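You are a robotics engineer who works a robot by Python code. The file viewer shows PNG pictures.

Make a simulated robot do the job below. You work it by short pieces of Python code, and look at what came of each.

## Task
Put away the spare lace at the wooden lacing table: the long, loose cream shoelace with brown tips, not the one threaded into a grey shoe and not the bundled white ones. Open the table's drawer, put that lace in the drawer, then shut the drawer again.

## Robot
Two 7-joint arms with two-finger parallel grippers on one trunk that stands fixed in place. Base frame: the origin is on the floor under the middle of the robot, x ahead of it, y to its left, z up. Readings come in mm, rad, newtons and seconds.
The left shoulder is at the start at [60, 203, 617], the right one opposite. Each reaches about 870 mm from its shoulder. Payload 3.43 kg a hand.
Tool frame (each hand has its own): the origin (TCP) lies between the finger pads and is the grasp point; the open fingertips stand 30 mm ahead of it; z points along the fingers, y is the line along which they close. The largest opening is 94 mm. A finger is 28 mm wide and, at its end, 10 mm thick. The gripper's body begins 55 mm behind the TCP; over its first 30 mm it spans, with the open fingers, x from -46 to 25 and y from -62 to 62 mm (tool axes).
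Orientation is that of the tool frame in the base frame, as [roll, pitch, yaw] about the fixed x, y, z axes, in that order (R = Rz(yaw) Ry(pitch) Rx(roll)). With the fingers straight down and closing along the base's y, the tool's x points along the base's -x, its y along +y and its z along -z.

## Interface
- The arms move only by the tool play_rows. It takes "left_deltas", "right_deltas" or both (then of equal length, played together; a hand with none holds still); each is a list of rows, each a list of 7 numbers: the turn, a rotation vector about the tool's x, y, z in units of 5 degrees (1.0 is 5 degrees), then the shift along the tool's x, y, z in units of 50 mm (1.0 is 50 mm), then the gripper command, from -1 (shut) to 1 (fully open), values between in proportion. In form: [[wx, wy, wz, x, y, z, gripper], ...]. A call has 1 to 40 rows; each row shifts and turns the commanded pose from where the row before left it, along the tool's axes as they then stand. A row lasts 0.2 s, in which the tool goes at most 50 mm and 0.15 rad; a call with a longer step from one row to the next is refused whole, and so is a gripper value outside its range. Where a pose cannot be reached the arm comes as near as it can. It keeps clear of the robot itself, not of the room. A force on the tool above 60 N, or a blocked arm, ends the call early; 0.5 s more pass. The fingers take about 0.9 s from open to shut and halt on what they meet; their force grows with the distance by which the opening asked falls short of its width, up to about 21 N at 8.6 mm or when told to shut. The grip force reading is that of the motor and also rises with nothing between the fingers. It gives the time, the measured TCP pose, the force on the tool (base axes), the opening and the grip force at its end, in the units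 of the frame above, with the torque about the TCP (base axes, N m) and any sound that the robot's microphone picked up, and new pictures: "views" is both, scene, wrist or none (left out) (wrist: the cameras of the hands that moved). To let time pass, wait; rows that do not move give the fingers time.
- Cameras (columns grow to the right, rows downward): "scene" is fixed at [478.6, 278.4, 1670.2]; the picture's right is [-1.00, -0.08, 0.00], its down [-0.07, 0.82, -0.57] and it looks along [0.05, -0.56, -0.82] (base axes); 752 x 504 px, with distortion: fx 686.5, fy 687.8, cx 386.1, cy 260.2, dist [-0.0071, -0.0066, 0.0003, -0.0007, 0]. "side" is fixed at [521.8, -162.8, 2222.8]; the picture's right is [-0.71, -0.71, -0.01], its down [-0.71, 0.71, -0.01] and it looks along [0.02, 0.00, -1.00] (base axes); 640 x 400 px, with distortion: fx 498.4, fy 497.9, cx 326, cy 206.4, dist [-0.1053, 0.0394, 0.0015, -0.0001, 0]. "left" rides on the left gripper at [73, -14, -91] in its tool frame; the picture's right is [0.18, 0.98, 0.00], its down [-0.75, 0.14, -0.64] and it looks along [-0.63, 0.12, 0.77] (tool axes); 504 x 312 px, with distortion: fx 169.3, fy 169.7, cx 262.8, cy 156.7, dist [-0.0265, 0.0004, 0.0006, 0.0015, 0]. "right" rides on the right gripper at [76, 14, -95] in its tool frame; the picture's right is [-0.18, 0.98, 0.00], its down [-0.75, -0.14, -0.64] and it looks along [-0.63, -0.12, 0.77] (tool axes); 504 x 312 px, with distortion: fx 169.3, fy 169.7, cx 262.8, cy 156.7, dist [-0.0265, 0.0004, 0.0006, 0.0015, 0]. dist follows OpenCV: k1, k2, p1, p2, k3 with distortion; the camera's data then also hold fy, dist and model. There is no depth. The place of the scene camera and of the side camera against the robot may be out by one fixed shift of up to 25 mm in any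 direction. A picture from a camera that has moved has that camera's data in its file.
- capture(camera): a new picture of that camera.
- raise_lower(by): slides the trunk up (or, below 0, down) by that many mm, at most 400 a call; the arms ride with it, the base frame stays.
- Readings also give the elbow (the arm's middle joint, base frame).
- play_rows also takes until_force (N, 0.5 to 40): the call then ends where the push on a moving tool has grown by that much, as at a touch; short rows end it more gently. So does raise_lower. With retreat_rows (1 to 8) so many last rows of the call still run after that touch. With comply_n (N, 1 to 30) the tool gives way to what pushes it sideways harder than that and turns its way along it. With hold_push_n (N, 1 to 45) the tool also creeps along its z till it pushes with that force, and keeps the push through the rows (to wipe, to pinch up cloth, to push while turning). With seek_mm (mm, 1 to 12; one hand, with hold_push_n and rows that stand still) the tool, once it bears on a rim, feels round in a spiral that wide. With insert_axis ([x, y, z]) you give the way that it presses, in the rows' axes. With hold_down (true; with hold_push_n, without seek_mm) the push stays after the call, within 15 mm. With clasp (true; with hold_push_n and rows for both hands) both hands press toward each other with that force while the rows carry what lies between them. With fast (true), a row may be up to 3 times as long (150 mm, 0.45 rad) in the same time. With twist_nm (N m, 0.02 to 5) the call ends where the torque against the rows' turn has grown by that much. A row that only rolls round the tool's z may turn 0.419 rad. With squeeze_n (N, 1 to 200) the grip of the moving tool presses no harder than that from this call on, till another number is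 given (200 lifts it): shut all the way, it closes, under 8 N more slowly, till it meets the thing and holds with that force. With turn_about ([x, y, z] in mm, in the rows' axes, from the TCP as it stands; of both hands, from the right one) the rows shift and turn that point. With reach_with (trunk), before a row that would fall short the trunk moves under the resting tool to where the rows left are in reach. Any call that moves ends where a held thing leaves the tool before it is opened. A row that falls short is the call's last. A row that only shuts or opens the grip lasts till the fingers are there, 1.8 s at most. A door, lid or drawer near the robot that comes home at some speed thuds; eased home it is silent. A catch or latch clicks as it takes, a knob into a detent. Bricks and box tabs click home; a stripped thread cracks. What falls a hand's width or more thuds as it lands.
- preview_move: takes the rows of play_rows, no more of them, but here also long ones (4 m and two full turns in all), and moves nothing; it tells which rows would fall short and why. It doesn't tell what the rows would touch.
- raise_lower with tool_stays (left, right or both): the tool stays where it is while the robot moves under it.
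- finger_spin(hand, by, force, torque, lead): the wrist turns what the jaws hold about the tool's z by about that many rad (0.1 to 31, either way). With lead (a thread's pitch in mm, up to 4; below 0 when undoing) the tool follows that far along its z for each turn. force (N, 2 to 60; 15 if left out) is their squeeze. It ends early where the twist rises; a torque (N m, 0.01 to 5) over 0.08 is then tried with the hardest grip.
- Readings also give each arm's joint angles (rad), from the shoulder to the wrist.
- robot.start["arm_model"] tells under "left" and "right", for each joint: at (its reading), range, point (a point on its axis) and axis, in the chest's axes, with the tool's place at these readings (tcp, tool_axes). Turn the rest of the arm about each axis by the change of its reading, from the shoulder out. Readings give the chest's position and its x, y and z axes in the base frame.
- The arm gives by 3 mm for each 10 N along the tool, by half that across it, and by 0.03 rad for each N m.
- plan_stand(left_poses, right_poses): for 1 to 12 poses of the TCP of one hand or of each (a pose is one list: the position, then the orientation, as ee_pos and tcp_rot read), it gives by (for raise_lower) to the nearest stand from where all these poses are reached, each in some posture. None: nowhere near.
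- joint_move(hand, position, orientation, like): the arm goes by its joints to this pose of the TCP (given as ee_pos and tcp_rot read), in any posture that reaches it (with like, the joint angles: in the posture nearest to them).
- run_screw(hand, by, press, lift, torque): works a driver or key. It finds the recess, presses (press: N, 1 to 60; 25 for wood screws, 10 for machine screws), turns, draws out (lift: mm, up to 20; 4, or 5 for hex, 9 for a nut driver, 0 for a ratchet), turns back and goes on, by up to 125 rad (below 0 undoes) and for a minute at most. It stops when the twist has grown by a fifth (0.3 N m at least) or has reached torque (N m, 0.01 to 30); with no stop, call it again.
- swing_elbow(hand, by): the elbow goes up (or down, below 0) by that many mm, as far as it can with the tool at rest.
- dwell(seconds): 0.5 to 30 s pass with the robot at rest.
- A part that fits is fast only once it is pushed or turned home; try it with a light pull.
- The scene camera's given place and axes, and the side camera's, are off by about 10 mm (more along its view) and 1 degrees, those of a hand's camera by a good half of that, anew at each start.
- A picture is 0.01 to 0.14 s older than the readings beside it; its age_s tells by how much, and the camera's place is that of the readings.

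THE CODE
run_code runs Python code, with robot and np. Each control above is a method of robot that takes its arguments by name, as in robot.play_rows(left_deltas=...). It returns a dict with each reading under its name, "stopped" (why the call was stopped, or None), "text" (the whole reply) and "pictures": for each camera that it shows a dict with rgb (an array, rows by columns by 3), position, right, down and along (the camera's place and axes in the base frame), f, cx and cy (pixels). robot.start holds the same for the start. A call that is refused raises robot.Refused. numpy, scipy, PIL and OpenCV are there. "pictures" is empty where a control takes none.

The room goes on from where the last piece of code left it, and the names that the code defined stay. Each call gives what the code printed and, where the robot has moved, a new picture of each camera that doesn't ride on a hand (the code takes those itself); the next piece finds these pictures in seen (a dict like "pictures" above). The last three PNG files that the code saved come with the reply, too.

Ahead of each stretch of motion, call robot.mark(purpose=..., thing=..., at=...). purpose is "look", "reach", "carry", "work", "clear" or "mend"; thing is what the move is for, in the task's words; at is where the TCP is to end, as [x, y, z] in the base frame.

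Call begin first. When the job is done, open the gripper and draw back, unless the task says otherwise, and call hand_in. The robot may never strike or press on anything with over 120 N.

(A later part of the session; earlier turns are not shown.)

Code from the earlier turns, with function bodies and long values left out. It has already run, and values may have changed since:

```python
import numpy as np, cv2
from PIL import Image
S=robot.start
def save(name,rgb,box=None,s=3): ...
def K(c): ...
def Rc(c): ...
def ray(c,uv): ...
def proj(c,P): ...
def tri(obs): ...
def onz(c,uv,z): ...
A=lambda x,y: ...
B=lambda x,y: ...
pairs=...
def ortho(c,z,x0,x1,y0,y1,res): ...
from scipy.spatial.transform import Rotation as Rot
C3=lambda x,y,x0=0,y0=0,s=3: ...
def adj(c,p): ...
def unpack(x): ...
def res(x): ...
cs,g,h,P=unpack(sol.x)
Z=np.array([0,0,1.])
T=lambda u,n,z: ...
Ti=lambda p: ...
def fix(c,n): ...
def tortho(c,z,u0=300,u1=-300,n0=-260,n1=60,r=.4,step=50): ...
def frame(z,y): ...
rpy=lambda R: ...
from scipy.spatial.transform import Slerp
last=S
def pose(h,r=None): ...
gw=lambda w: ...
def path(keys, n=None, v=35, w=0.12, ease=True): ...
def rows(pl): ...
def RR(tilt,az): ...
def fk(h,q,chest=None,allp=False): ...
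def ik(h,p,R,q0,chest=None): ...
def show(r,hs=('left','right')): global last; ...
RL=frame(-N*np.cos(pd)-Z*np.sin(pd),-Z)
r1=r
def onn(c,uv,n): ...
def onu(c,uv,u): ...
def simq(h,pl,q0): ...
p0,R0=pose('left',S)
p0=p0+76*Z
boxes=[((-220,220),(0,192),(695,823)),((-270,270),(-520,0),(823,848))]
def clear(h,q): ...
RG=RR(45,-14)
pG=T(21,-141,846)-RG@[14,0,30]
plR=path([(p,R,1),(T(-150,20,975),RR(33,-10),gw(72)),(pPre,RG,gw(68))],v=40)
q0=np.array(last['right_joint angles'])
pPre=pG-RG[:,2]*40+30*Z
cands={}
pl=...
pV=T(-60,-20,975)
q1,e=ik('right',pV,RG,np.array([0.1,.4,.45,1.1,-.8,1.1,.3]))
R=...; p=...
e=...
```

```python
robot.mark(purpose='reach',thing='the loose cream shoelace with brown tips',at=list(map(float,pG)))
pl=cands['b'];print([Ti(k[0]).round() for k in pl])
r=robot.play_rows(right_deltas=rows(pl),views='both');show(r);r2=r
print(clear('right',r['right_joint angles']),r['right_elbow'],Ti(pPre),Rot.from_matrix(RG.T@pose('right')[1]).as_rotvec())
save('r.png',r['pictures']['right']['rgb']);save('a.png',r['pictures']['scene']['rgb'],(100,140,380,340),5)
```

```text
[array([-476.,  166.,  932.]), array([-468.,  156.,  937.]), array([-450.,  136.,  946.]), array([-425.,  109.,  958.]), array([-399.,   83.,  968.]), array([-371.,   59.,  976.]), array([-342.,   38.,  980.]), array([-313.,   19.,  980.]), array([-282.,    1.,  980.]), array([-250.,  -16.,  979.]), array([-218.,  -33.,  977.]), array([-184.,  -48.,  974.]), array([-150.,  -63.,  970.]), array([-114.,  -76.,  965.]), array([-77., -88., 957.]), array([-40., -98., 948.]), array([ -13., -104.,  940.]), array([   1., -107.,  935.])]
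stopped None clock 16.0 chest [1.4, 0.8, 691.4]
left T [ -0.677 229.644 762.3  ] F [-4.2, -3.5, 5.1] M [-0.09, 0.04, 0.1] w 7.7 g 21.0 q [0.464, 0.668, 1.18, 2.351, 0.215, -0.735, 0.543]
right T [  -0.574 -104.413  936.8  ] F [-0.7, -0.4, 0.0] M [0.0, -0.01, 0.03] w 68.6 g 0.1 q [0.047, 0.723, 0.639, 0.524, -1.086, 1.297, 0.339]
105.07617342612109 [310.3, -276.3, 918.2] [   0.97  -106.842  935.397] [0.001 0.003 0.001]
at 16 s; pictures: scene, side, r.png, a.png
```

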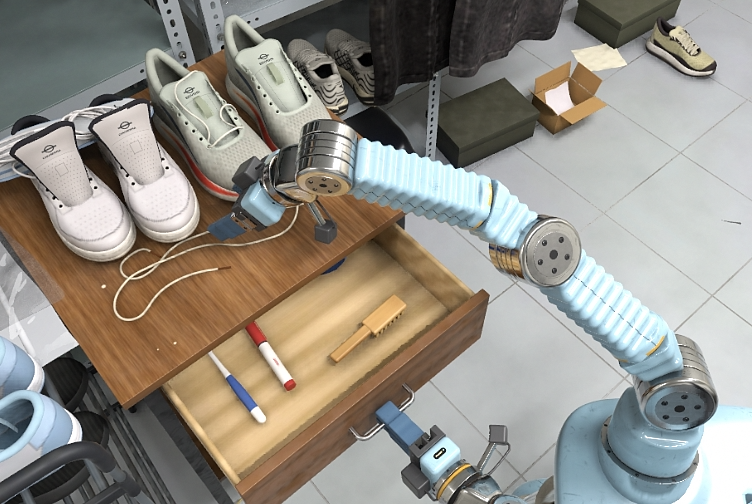

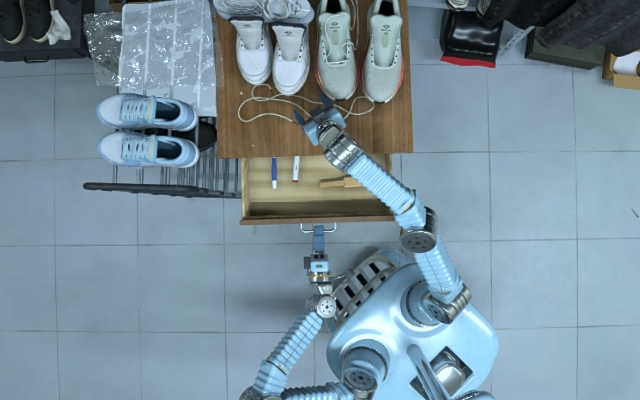

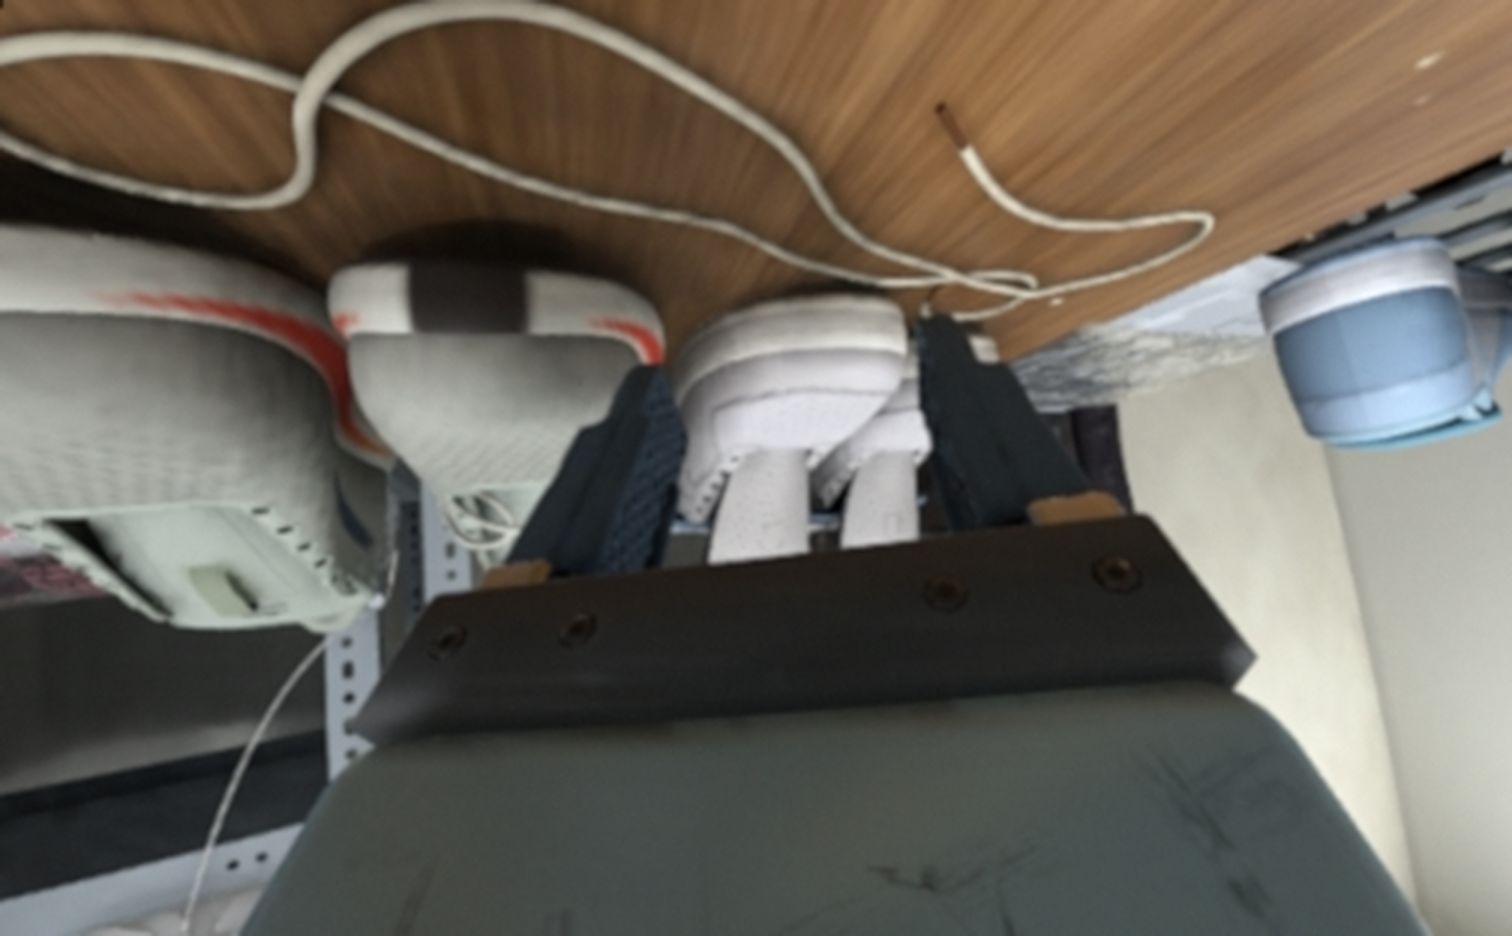

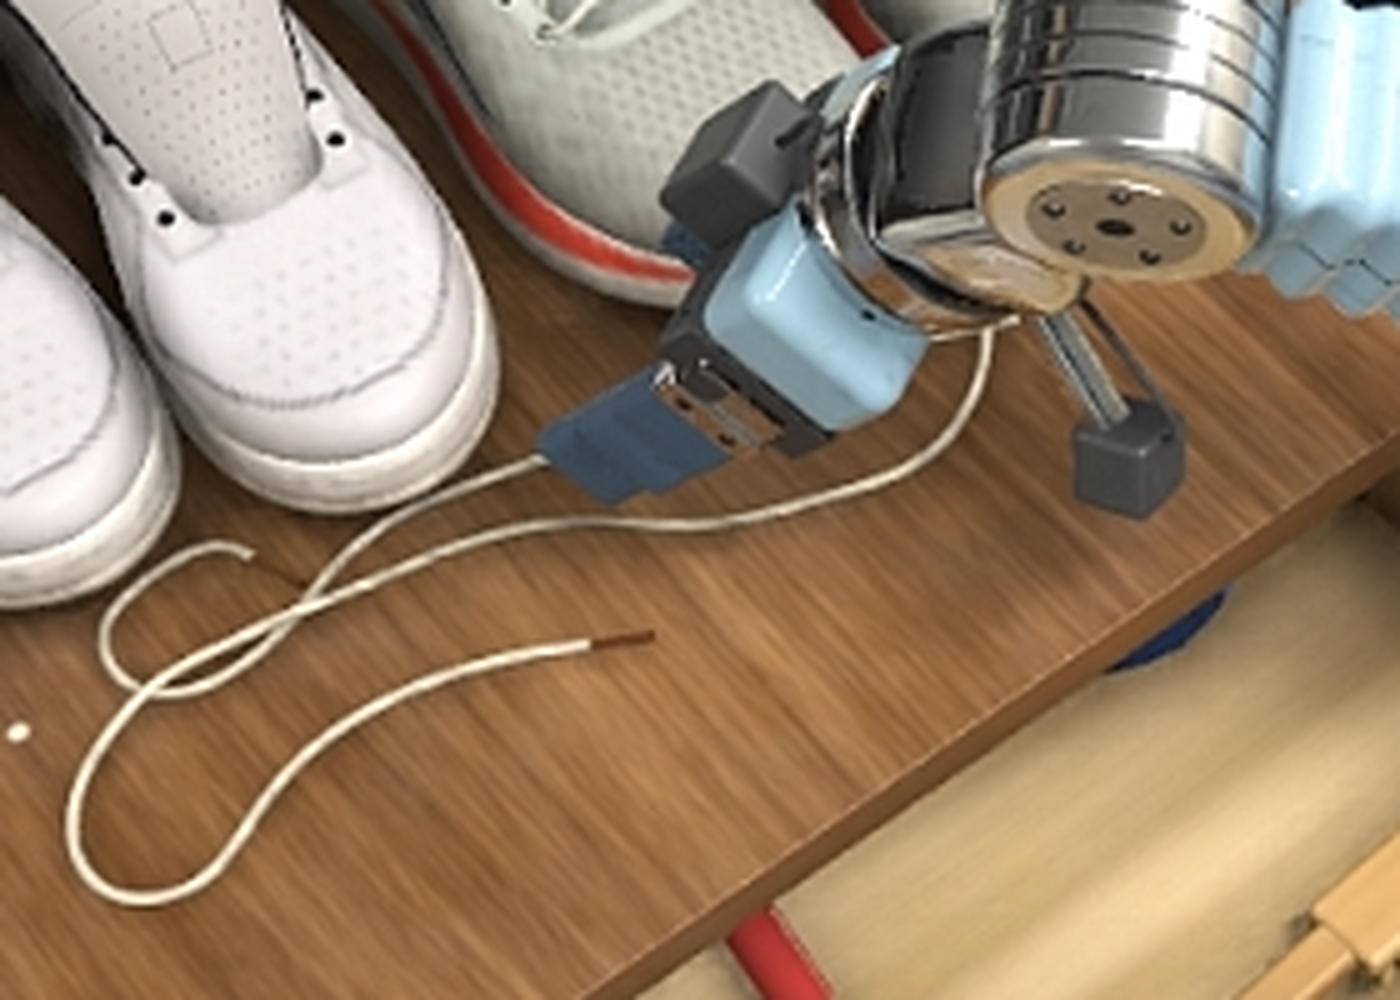

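```python
c=r2['pictures']['right'];p,R=pose('right');w=last['right_gripper_width']/2
for k,uv in[('tip1',(940,105)),('tip1b',(965,148)),('cross',(312,93)),('tip2b',(926,305)),('dot',(1056,301)),('dot2',(1428,62))]:
    Q,e=tri([(c,C3(*uv)),(cs['scene'],pairs[k][0]),(cs['side'],pairs[k][1])]);print(k,Ti(Q),np.round(e,1),Ti(P[k]),Ti(onz(c,C3(*uv),848)))
for q in[(14,-w-5,30),(14,w+5,30)]: print((proj(c,p+R@q)[0]+.5)*3-.5)
for q in[(14,w+10,30),(-14,w+10,30)]: print((proj(cs['scene'],p+R@q)[0]-[100,140]+.5)*5-.5)
print(Ti(tri([(c,C3(527,332)),(cs['scene'],A(812,235))])[0]),Ti(tri([(c,C3(410,332)),(cs['scene'],A(864,203))])[0]))
im=tortho(c,848,u0=150,u1=-150,n0=-220,n1=-50,r=.25);im2=tortho(cs['scene'],848,u0=150,u1=-150,n0=-220,n1=-50,r=.25)
for i in(im,im2):
  for q in[(14,-w,30),(14,w,30),(14,0,30)]:
    t=Ti(pG+RG@q);cv2.circle(i,(int((150-t[0])*4),int((t[1]+220)*4)),5,(255,0,0),-1)
Image.fromarray(np.vstack([im,im2])).save('o.png')
```

```text
tip1 [ 45.838 -84.804 848.501] [1.3 0.7 1.8] [ 45.105 -86.52  845.087] [ 47.556 -84.642 848.   ]
tip1b [ 61.459 -93.234 850.922] [1.2 1.  1.8] [ 60.563 -95.861 845.538] [ 66.079 -95.86  848.   ]
cross [ -96.281 -113.708  848.767] [3.  1.4 1.7] [ -98.407 -114.648  845.924] [ -93.84  -115.823  848.   ]
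tip2b [ 118.79  -185.269  852.464] [1.4 1.5 2.4] [ 118.585 -189.205  845.522] [ 128.802 -194.894  848.   ]
dot [ 201.19  -177.082  849.556] [1.6 1.1 2.3] [ 201.125 -180.736  843.393] [ 207.111 -179.485  848.   ]
dot2 [171.648 -30.532 848.904] [0.9 1.2 1.7] [171.495 -32.993 843.244] [175.158 -30.464 848.   ]
[637.457 376.976]
[926.038 327.61 ]
[606.144 497.763]
[526.629 436.692]
[ -57.885 -139.511  892.134] [ -83.92  -141.452  890.982]
at 16 s; pictures: o.png
```

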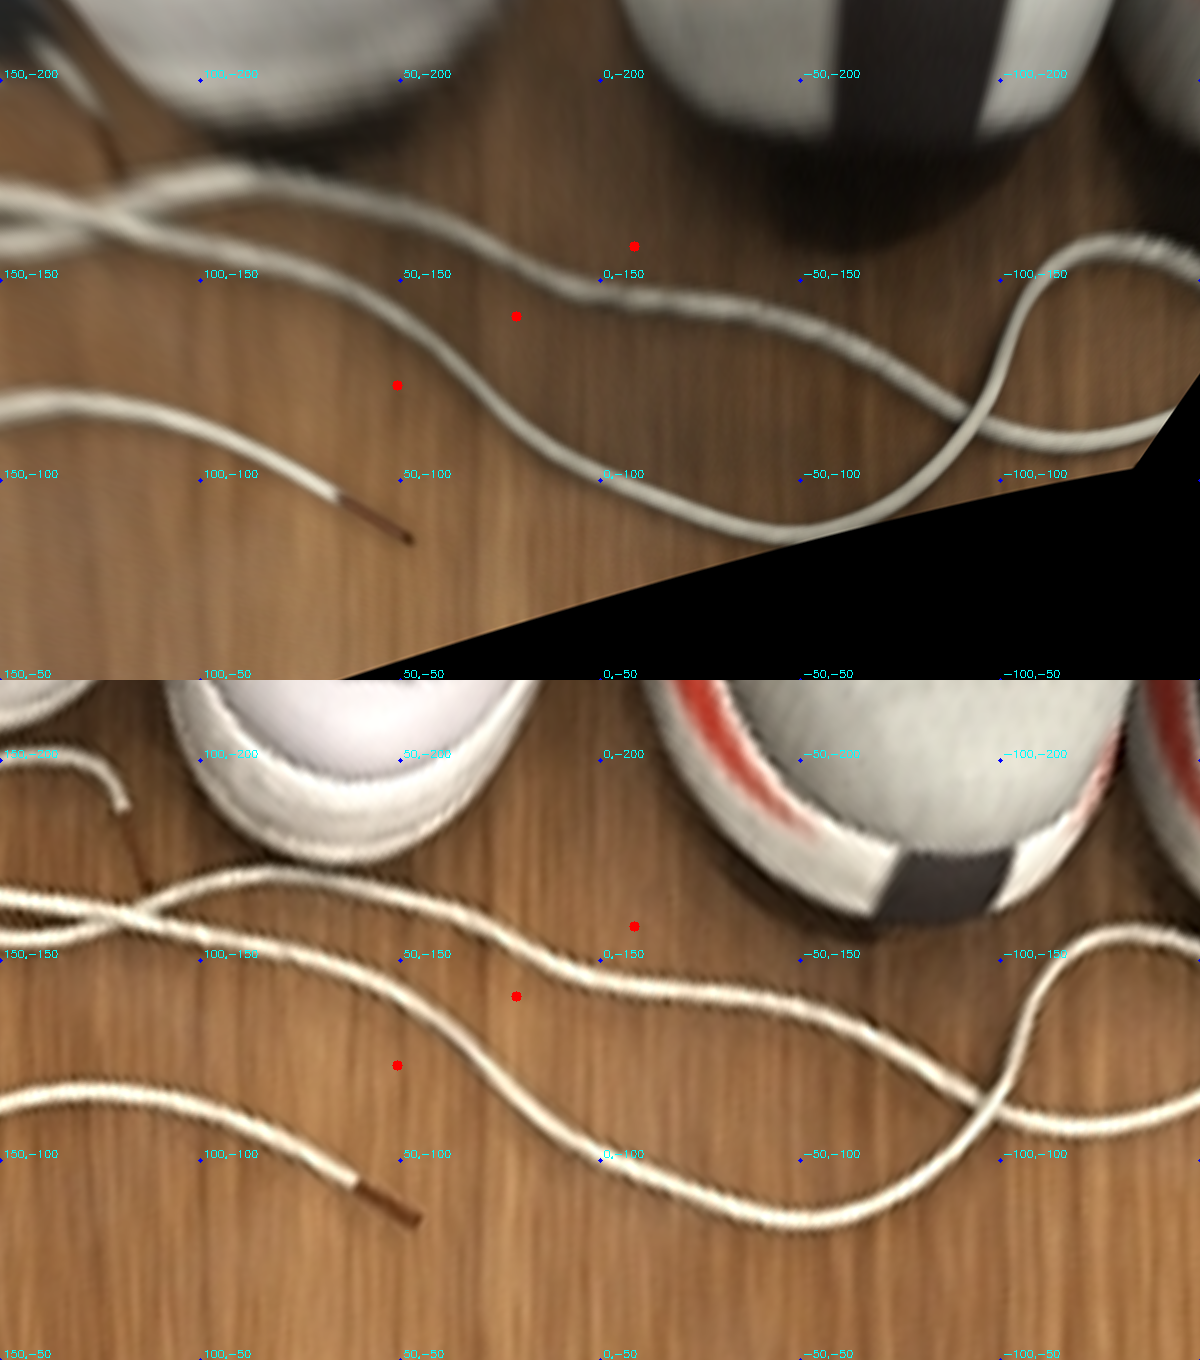

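```python
pG=T(22,-139.5,847.5)-RG@[14,0,30]
p,R=pose('right')
pl=path([(p,R,gw(68)),(pG+11*Z,RG,gw(68))],n=5)
r=robot.play_rows(right_deltas=rows(pl));show(r,['right'])
p,R=pose('right');print(Ti(p+R@[14,0,30]))
pl=path([(p,R,gw(68)),(pG-4*Z,R,gw(68))],n=8,ease=False)
r=robot.play_rows(right_deltas=rows(pl),until_force=2.5,views='both');show(r,['right'])
p,R=pose('right');print([Ti(p+R@[14,y,30]) for y in(-34,0,34)],clear('right',r['right_joint angles']))
save('r.png',r['pictures']['right']['rgb']);save('a.png',r['pictures']['scene']['rgb'],(100,140,380,340),5)
```

```text
stopped None clock 17.4 chest [1.5, 0.8, 691.9]
right T [  17.341 -128.577  889.9  ] F [-0.3, 0.0, -0.7] M [0.0, 0.0, -0.01] w 68.6 g 0.0 q [0.122, 0.789, 0.721, 0.578, -1.168, 1.206, 0.387]
[  23.203 -138.457  858.851]
stopped stopped in row 7 (right hand): the force on the tool changed by as much as was asked; the commanded pose now lies on the row's line, as far along as the tool got clock 19.3 chest [1.8, 1.1, 691.8]
right T [  17.954 -130.776  881.5  ] F [-1.4, 1.0, 0.3] M [0.01, -0.01, 0.0] w 68.6 g 0.1 q [0.152, 0.768, 0.717, 0.649, -1.162, 1.175, 0.422]
[array([  -5.565, -157.84 ,  850.413]), array([  23.784, -140.675,  850.451]), array([  53.132, -123.509,  850.489])] 92.15786643085404
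at 19 s; pictures: scene, side, r.png, a.png
```

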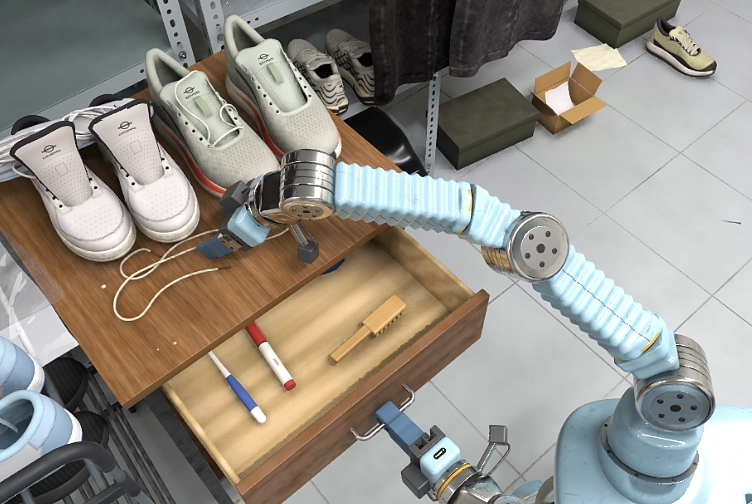

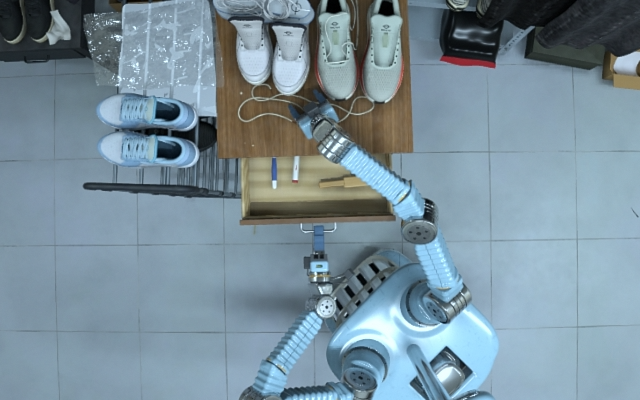

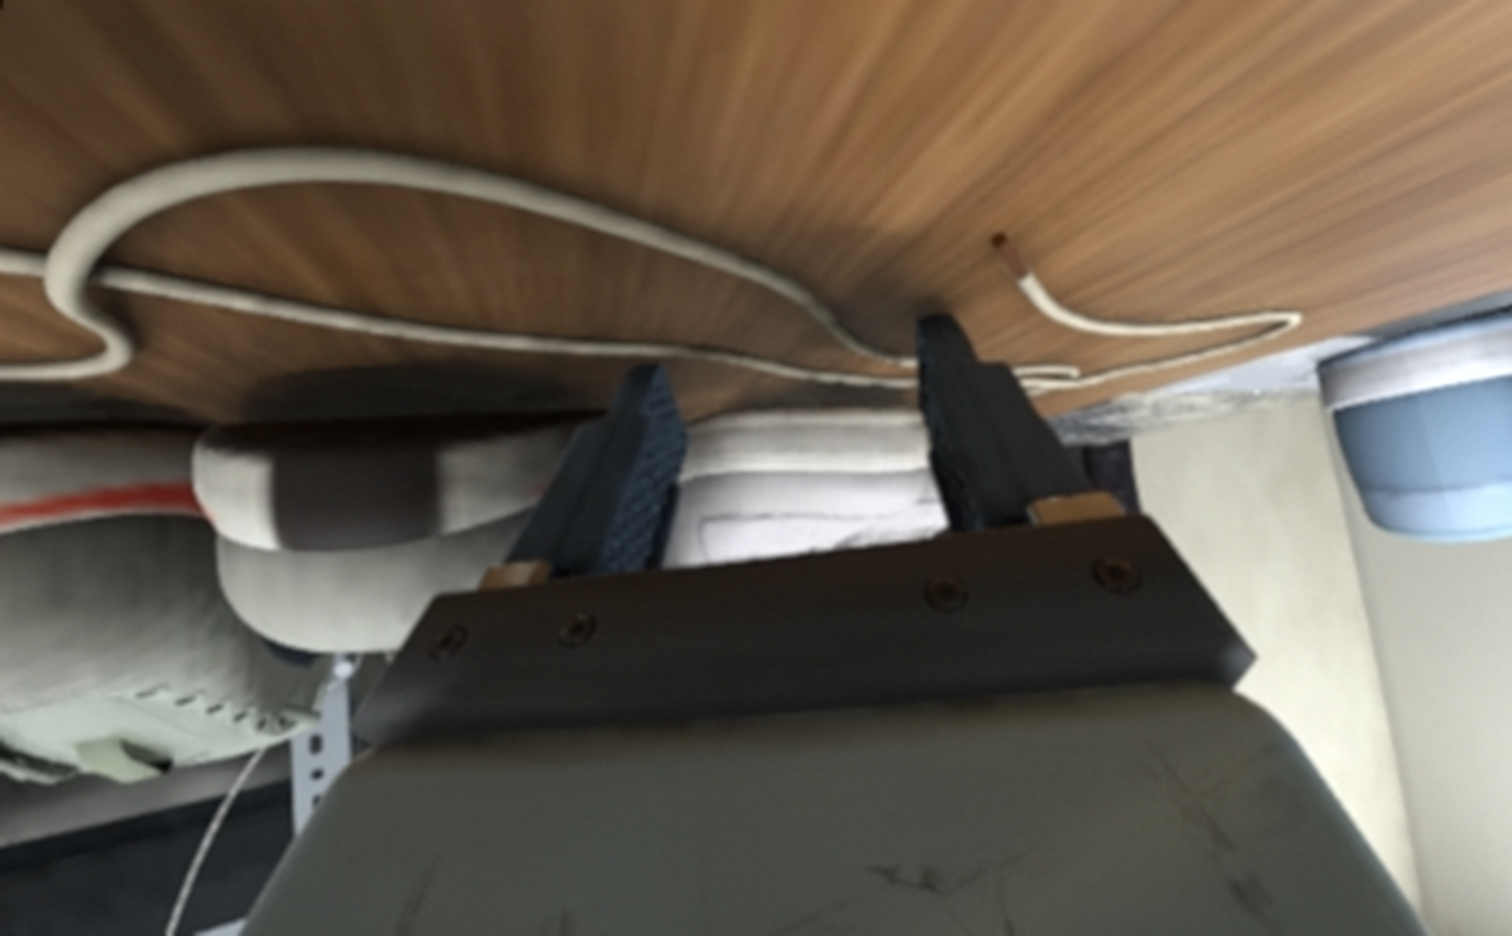

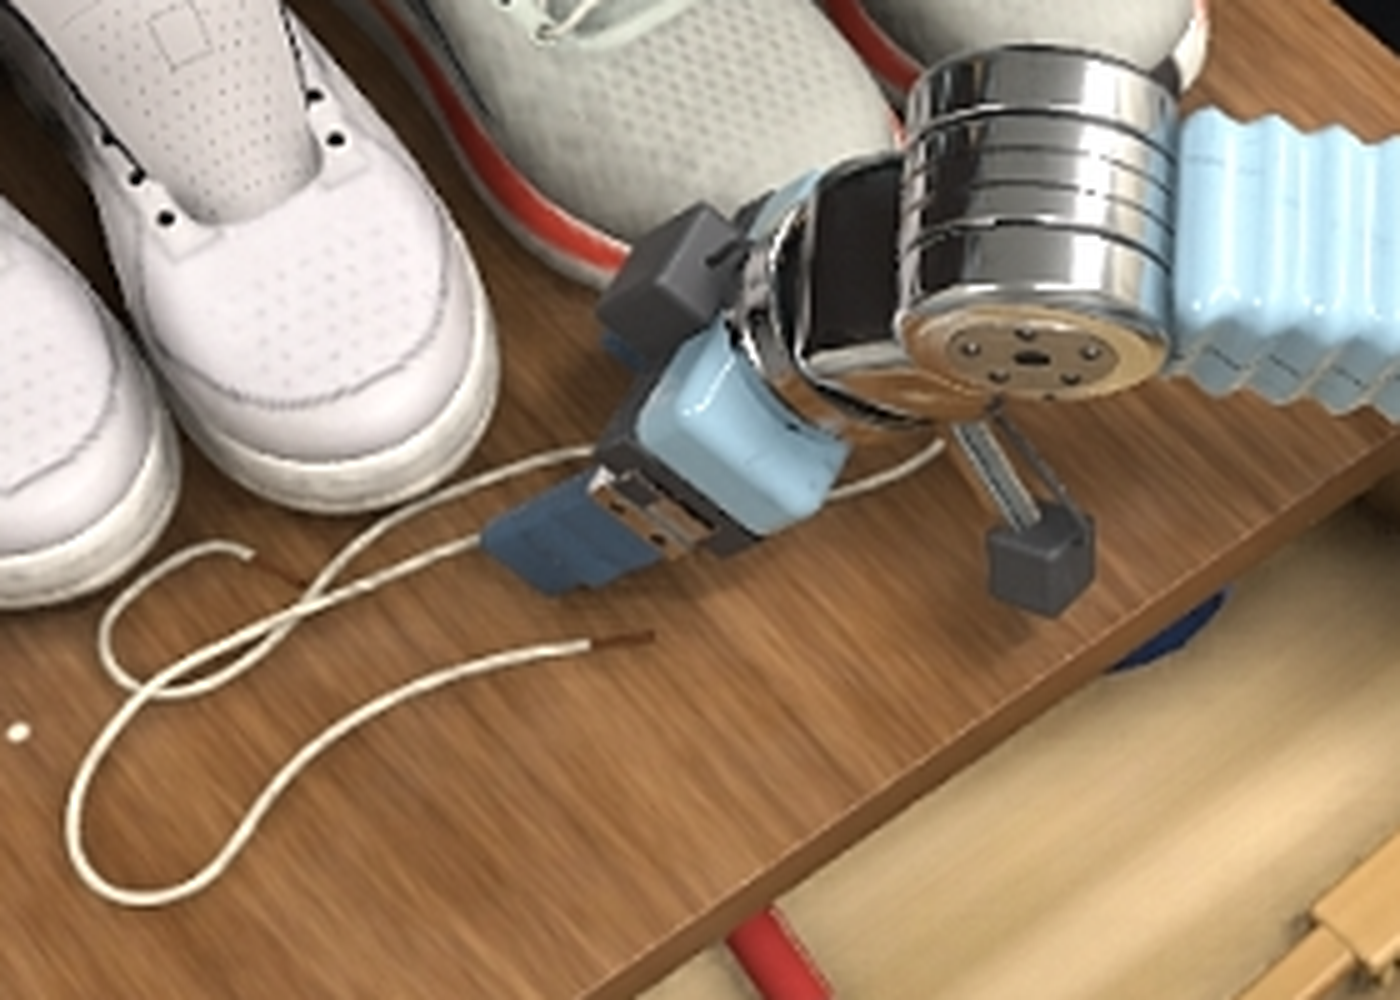

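```python
r3=r;c3=r['pictures']['right']
for k,a,b in[('tip1',(940,105),(998,240)),('tip1b',(965,148),(1026,279)),('loop',(1210,221),(1297,319))]:
    Q,e=tri([(c,C3(*a)),(c3,C3(*b))]);print(k,Ti(Q),e)
    if k in pairs: print(Ti(tri([(cs['scene'],pairs[k][0]),(c3,C3(*b))])[0]))
# where the seen finger corners come out with the nominal camera
for uv,q in[((645,364),(14,-39,30)),((932,315),(14,39,30))]:
    o,d=ray(c3,C3(*uv));X=p+R@q;print(Ti(X),Ti(o+d*((X-o)@d)))
im=cv2.convertScaleAbs(c3['rgb'],alpha=1.8)
save('r.png',im,(170,70,370,170),7)
save('b.png',seen['side']['rgb'],(280,70,370,150),12)
```

```text
tip1 [ 51.14  -88.052 844.149] [0.00899195954000378, 0.008991959539876153]
[ 45.912 -84.103 847.485]
tip1b [ 67.299 -96.612 846.981] [0.25815676149931066, 0.2581567614993643]
[ 61.626 -92.258 849.884]
loop [ 206.371 -101.844  847.971] [0.17125037631857506, 0.17125037631851914]
[  -9.881 -160.365  850.408] [  -8.64  -158.555  845.654]
[  57.448 -120.984  850.495] [  58.37  -118.251  846.434]
at 19 s; pictures: r.png, b.png
```

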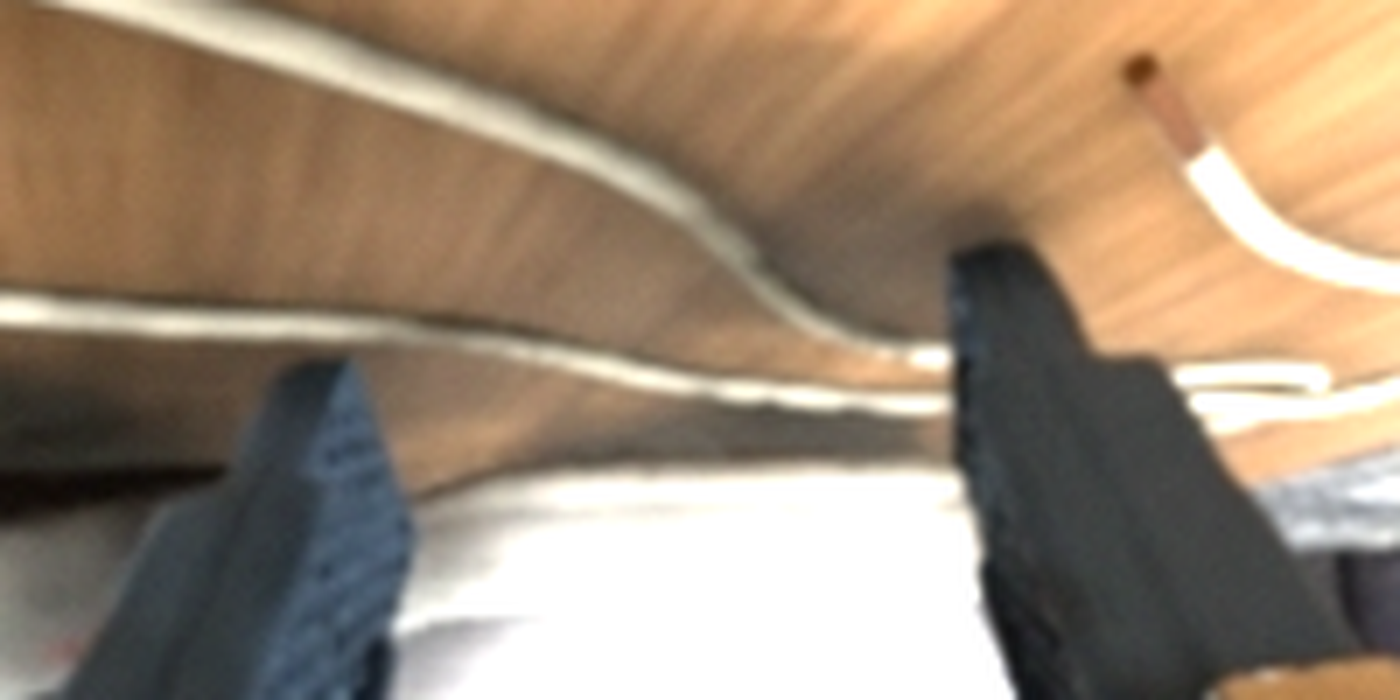

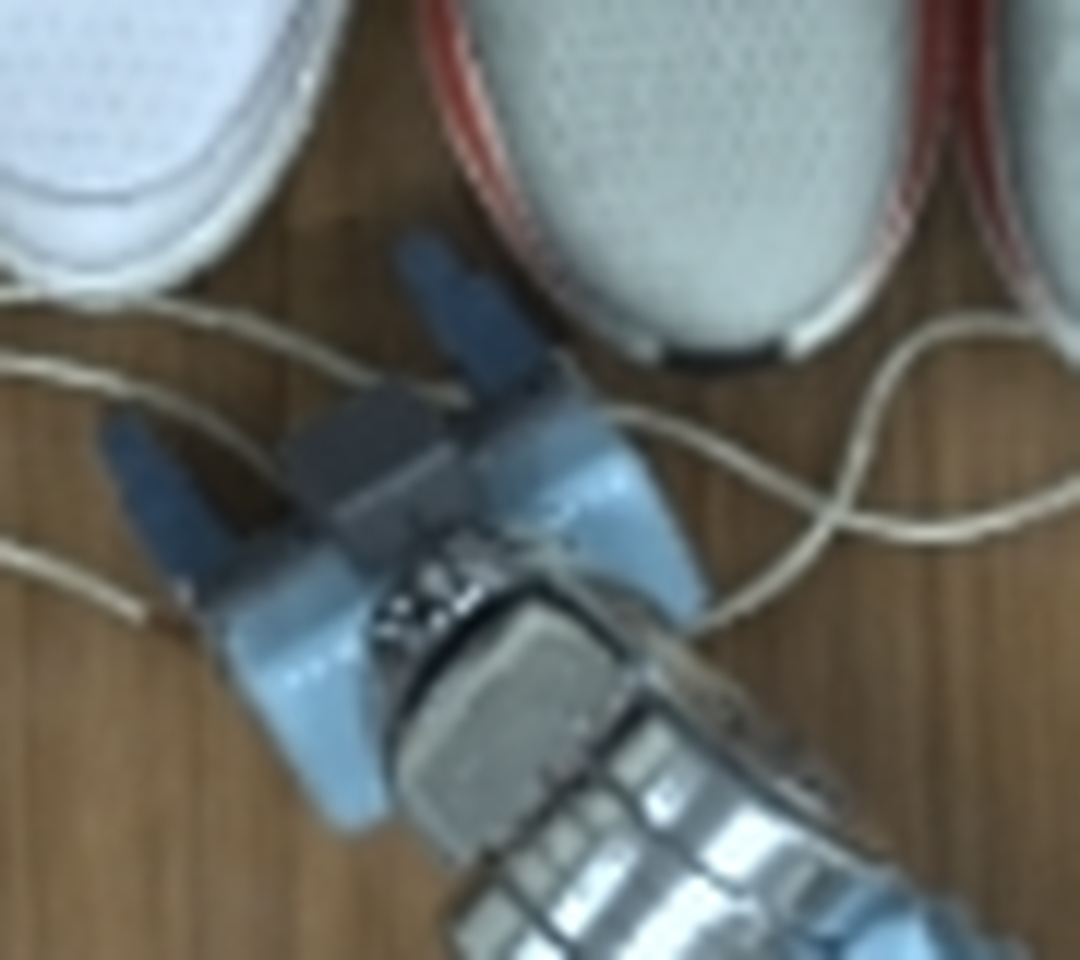

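```python
p,R=pose('right')
pl=path([(p,R,gw(68)),(p-.6*Z,R,gw(8))],n=4,ease=False)
r=robot.play_rows(right_deltas=rows(pl)+[[0,0,0,0,0,0,-1]],views='both');show(r,['right'])
p,R=pose('right');print(Ti(p+R@[14,0,30]))
save('r.png',cv2.convertScaleAbs(r['pictures']['right']['rgb'],alpha=1.5),(140,50,400,190),6);save('a.png',r['pictures']['scene']['rgb'],(100,140,380,340),5)
```

```text
stopped None clock 26.3 chest [1.7, 1.1, 691.9]
right T [  16.339 -129.698  881.5  ] F [-0.9, 0.6, 1.8] M [0.01, 0.0, -0.05] w 5.0 g 6.5 q [0.152, 0.771, 0.716, 0.642, -1.159, 1.178, 0.417]
[  22.079 -139.505  850.405]
at 26 s; pictures: scene, side, r.png, a.png
```

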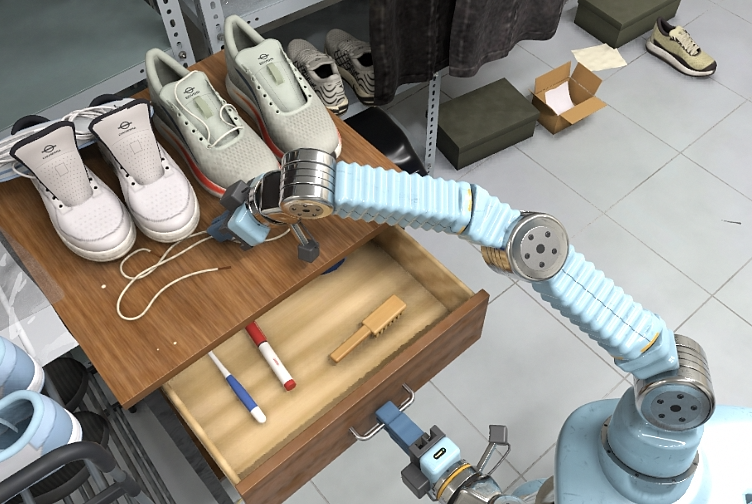

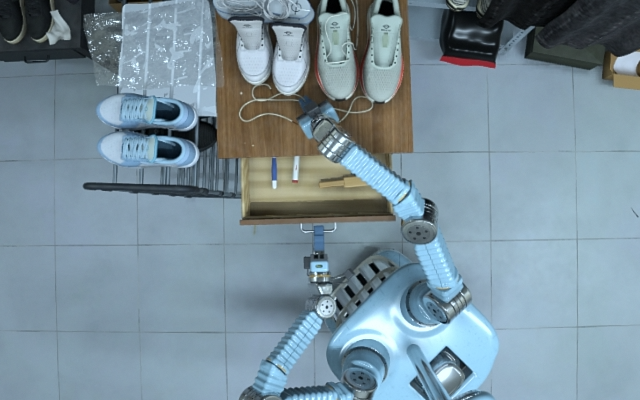

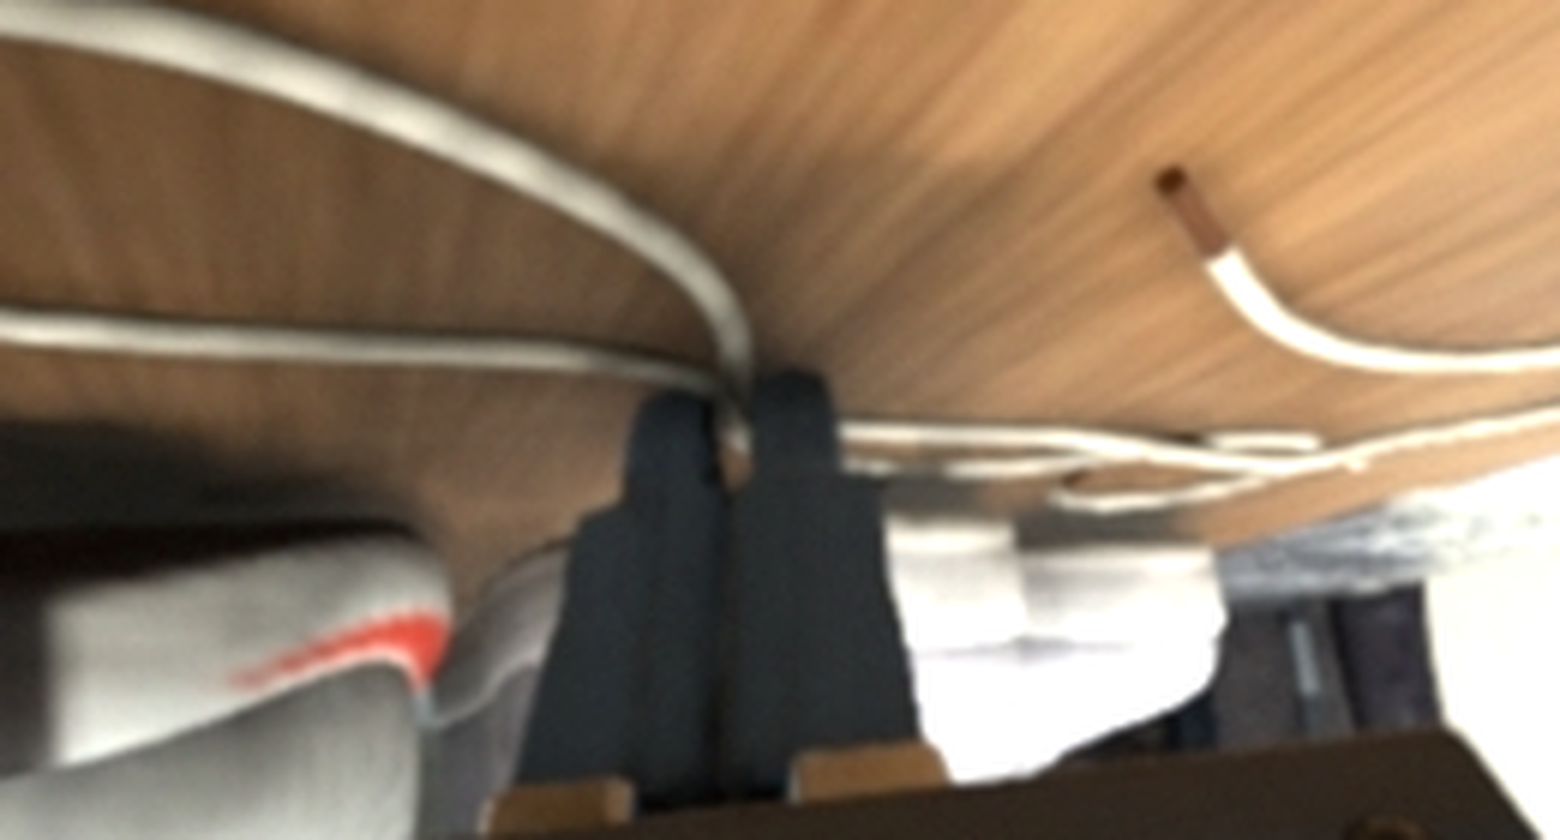

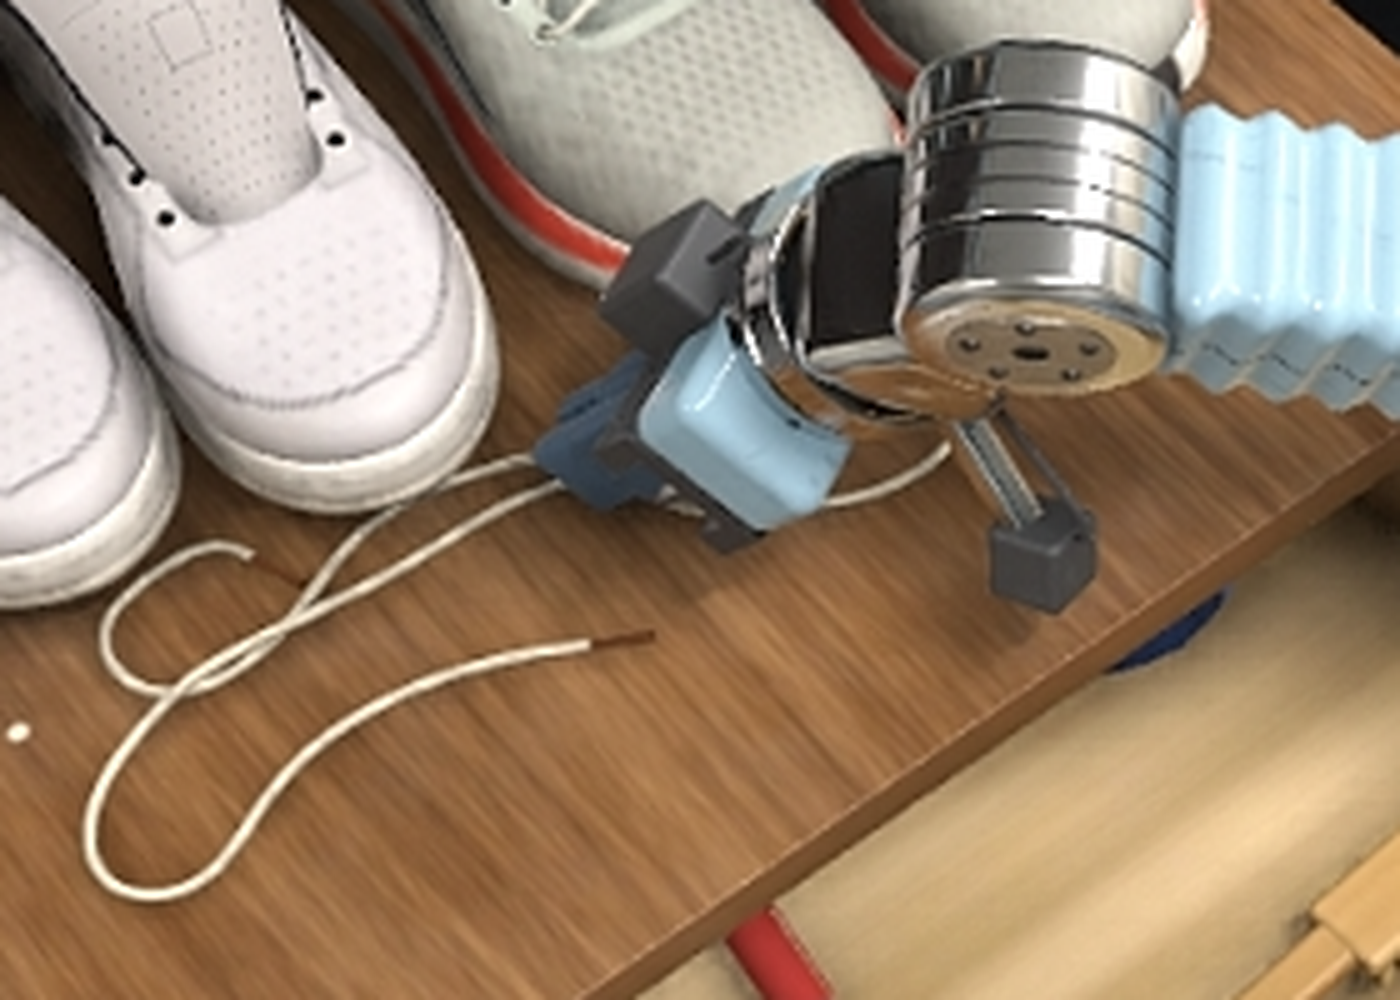

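```python
p,R=pose('right');tipo=np.array([14,0,30.])
def key(u,n,z,tilt,az,g=-1):
    R=RR(tilt,az);return (T(u,n,z)-R@tipo,R,g)
plUp=path([(p,R,-1),key(28,-108,960,55,-12),key(35,-35,1130,72,-8),key(35,30,1230,82,-5),key(25,88,1255,80,-3)],v=30)
plDn=path([plUp[-1],key(25,88,1080,52,-5),key(0,88,900,24,-12),key(-25,88,770,8,-20)],v=28)
for (q,e),k in zip(simq('right',plUp+plDn[1:],last['right_joint angles']),plUp[1:]+plDn[1:]): print(Ti(k[0]).round(),q,round(e,1),round(clear('right',q)),fk('right',q,allp=True)[3].round())
print(len(plUp),len(plDn),robot.preview_move(right_deltas=rows((plUp+plDn[1:])[::2]))['text'])
x=robot.capture(camera='right');print({k:v for k,v in x.items() if 'gr' in k})
```

```text
[  17. -127.  891.] [ 0.148  0.763  0.717  0.644 -1.162  1.175  0.414] 0.0 94 [ 318. -293.  904.]
[  17. -121.  911.] [ 0.13   0.744  0.72   0.635 -1.169  1.174  0.41 ] 0.0 99 [ 314. -290.  910.]
[  18. -112.  939.] [ 0.101  0.721  0.723  0.616 -1.18   1.175  0.402] 0.0 107 [ 309. -284.  918.]
[  19. -102.  967.] [ 0.067  0.701  0.724  0.59  -1.194  1.178  0.39 ] 0.0 113 [ 304. -278.  926.]
[ 19. -92. 995.] [ 0.029  0.684  0.725  0.558 -1.209  1.18   0.376] 0.0 120 [ 299. -271.  933.]
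[  20.  -81. 1022.] [-0.01   0.67   0.726  0.524 -1.224  1.179  0.36 ] 0.0 127 [ 295. -263.  939.]
[  20.  -69. 1049.] [-0.059  0.662  0.724  0.474 -1.243  1.182  0.337] 0.0 133 [ 291. -253.  945.]
[  20.  -56. 1076.] [-0.123  0.667  0.718  0.397 -1.265  1.188  0.299] 0.0 137 [ 290. -239.  949.]
[  20.  -43. 1102.] [-0.228  0.705  0.702  0.236 -1.294  1.206  0.218] 0.5 141 [ 293. -212.  949.]
[  21.  -29. 1128.] [-0.27   0.689  0.695  0.221 -1.311  1.19   0.213] 3.4 150 [ 285. -205.  955.]
[  21.  -15. 1154.] [-0.306  0.668  0.688  0.221 -1.329  1.17   0.216] 6.5 160 [ 277. -201.  962.]
[  20.    0. 1180.] [-0.343  0.647  0.684  0.221 -1.347  1.15   0.218] 11.3 169 [ 269. -197.  969.]
[  20.   16. 1207.] [-0.382  0.626  0.68   0.221 -1.368  1.131  0.222] 16.6 179 [ 260. -193.  975.]
[  19.   34. 1231.] [-0.423  0.609  0.678  0.221 -1.394  1.114  0.227] 20.2 188 [ 251. -188.  981.]
[  17.   54. 1250.] [-0.468  0.594  0.673  0.221 -1.419  1.107  0.234] 20.7 196 [ 243. -183.  986.]
[  13.   78. 1263.] [-0.523  0.575  0.674  0.221 -1.441  1.154  0.235] 25.0 207 [ 232. -178.  992.]
[   9.   98. 1271.] [-0.567  0.562  0.674  0.221 -1.461  1.194  0.237] 26.0 214 [ 223. -173.  996.]
[   7.  108. 1274.] [-0.59   0.556  0.676  0.221 -1.473  1.215  0.239] 26.0 218 [ 219. -171.  999.]
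[   8.  108. 1264.] [-0.588  0.561  0.669  0.221 -1.46   1.242  0.24 ] 23.9 217 [ 220. -170.  998.]
[  10.  107. 1245.] [-0.582  0.57   0.664  0.221 -1.442  1.294  0.243] 19.9 215 [ 223. -170.  996.]
[  12.  106. 1217.] [-0.568  0.584  0.667  0.221 -1.421  1.368  0.246] 14.5 211 [ 228. -169.  993.]
[  14.  104. 1189.] [-0.552  0.6    0.671  0.221 -1.4    1.44   0.25 ] 9.3 207 [ 234. -168.  990.]
[  15.  103. 1162.] [-0.533  0.617  0.678  0.221 -1.38   1.508  0.253] 4.3 202 [ 240. -167.  986.]
[  15.  101. 1134.] [-0.476  0.608  0.696  0.294 -1.34   1.562  0.294] 0.1 196 [ 244. -179.  984.]
[  15.   99. 1106.] [-0.356  0.549  0.726  0.493 -1.258  1.575  0.395] 0.0 192 [ 242. -209.  987.]
[  15.   98. 1078.] [-0.278  0.523  0.739  0.612 -1.196  1.589  0.467] 0.0 189 [ 241. -226.  986.]
[  13.   96. 1051.] [-0.213  0.508  0.747  0.704 -1.14   1.602  0.521] 0.0 187 [ 241. -239.  985.]
[  11.   94. 1023.] [-0.157  0.499  0.752  0.78  -1.086  1.614  0.566] 0.0 184 [ 242. -250.  983.]
[  8.  92. 995.] [-0.106  0.497  0.754  0.846 -1.035  1.625  0.604] 0.0 181 [ 244. -259.  980.]
[  4.  90. 968.] [-0.06   0.5    0.754  0.903 -0.988  1.635  0.636] 0.0 178 [ 247. -266.  977.]
[  1.  88. 940.] [-0.019  0.509  0.752  0.952 -0.944  1.644  0.664] 0.0 173 [ 251. -273.  972.]
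[ -2.  86. 913.] [ 0.025  0.512  0.749  1.015 -0.902  1.632  0.704] 0.0 171 [ 253. -281.  969.]
[ -6.  84. 885.] [ 0.069  0.515  0.744  1.078 -0.863  1.613  0.744] 0.0 169 [ 254. -289.  965.]
[-11.  83. 858.] [ 0.109  0.523  0.738  1.134 -0.827  1.595  0.778] 0.0 165 [ 257. -296.  961.]
[-16.  81. 830.] [ 0.146  0.534  0.73   1.183 -0.795  1.577  0.809] 0.0 140 [ 260. -303.  956.]
[-19.  80. 811.] [ 0.17   0.545  0.723  1.214 -0.775  1.565  0.828] 0.0 121 [ 263. -307.  952.]
[-21.  79. 802.] [ 0.182  0.551  0.72   1.228 -0.765  1.56   0.837] 0.0 112 [ 265. -309.  950.]
19 20 right hand would fall short: row 5, 6, 7, 8, 9, 10, 11, 12 (row 5: the arm is stretched; short by 15.0 mm and 0.017 rad; another posture of the arm reaches the last pose; with reach_with the robot looks for a place from which the rows are in reach)
{}
at 26 s; pictures: scene, side
```

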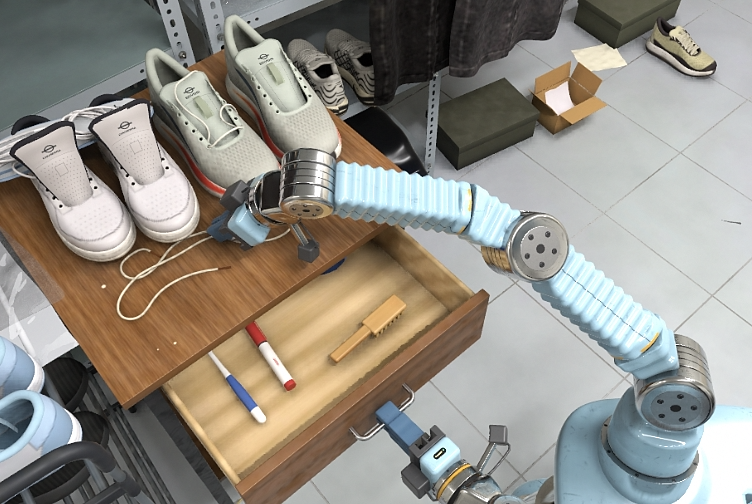

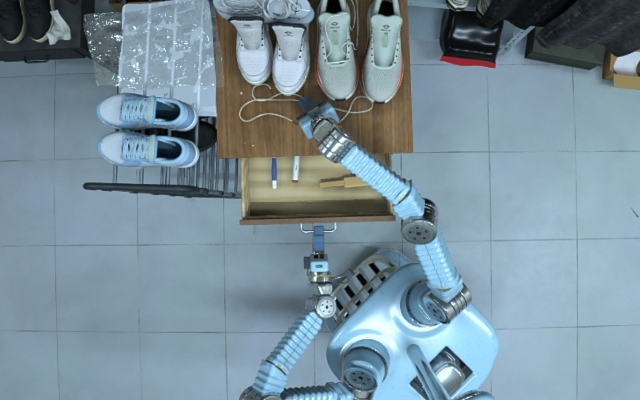

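```python
plUp=path([(p,R,-1),key(22,-108,960,55,-12),key(5,-35,1120,73,-8),key(-15,30,1210,83,-4),key(-25,86,1238,84,-2)],v=28)
plDn=path([plUp[-1],key(-20,86,1080,52,-5),key(-5,86,900,24,-12),key(10,86,770,10,-18)],v=28)
s=simq('right',plUp+plDn[1:],last['right_joint angles']);print(min(q[3] for q,e in s),max(e for q,e in s),min(clear('right',q) for q,e in s))
t=robot.preview_move(right_deltas=rows((plUp+plDn[1:])[::2]))['text'];print(t)
if t.startswith('every'):
    robot.mark(purpose='carry',thing='the loose cream shoelace, into the drawer',at=list(map(float,plDn[-1][0])))
    r=robot.play_rows(right_deltas=rows(plUp),views='both');show(r)
    save('r.png',r['pictures']['right']['rgb']);save('a.png',r['pictures']['scene']['rgb'],(60,20,520,460),3)
```

```text
0.6139403350820087 0.003962913196954869 93.70866699786974
every row is in reach
stopped None clock 30.6 chest [1.3, 1.2, 691.6]
left T [ -0.679 229.503 762.3  ] F [1.5, 1.4, 4.0] M [-0.02, 0.04, -0.02] w 7.7 g 20.9 q [0.464, 0.672, 1.178, 2.351, 0.213, -0.737, 0.543]
right T [ -44.488  107.14  1253.1  ] F [-0.9, 0.5, 0.8] M [0.0, -0.02, -0.03] w 4.9 g 6.2 q [-0.241, 0.293, 0.777, 0.693, -1.319, 1.114, 0.424]
at 31 s; pictures: scene, side, r.png, a.png
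```

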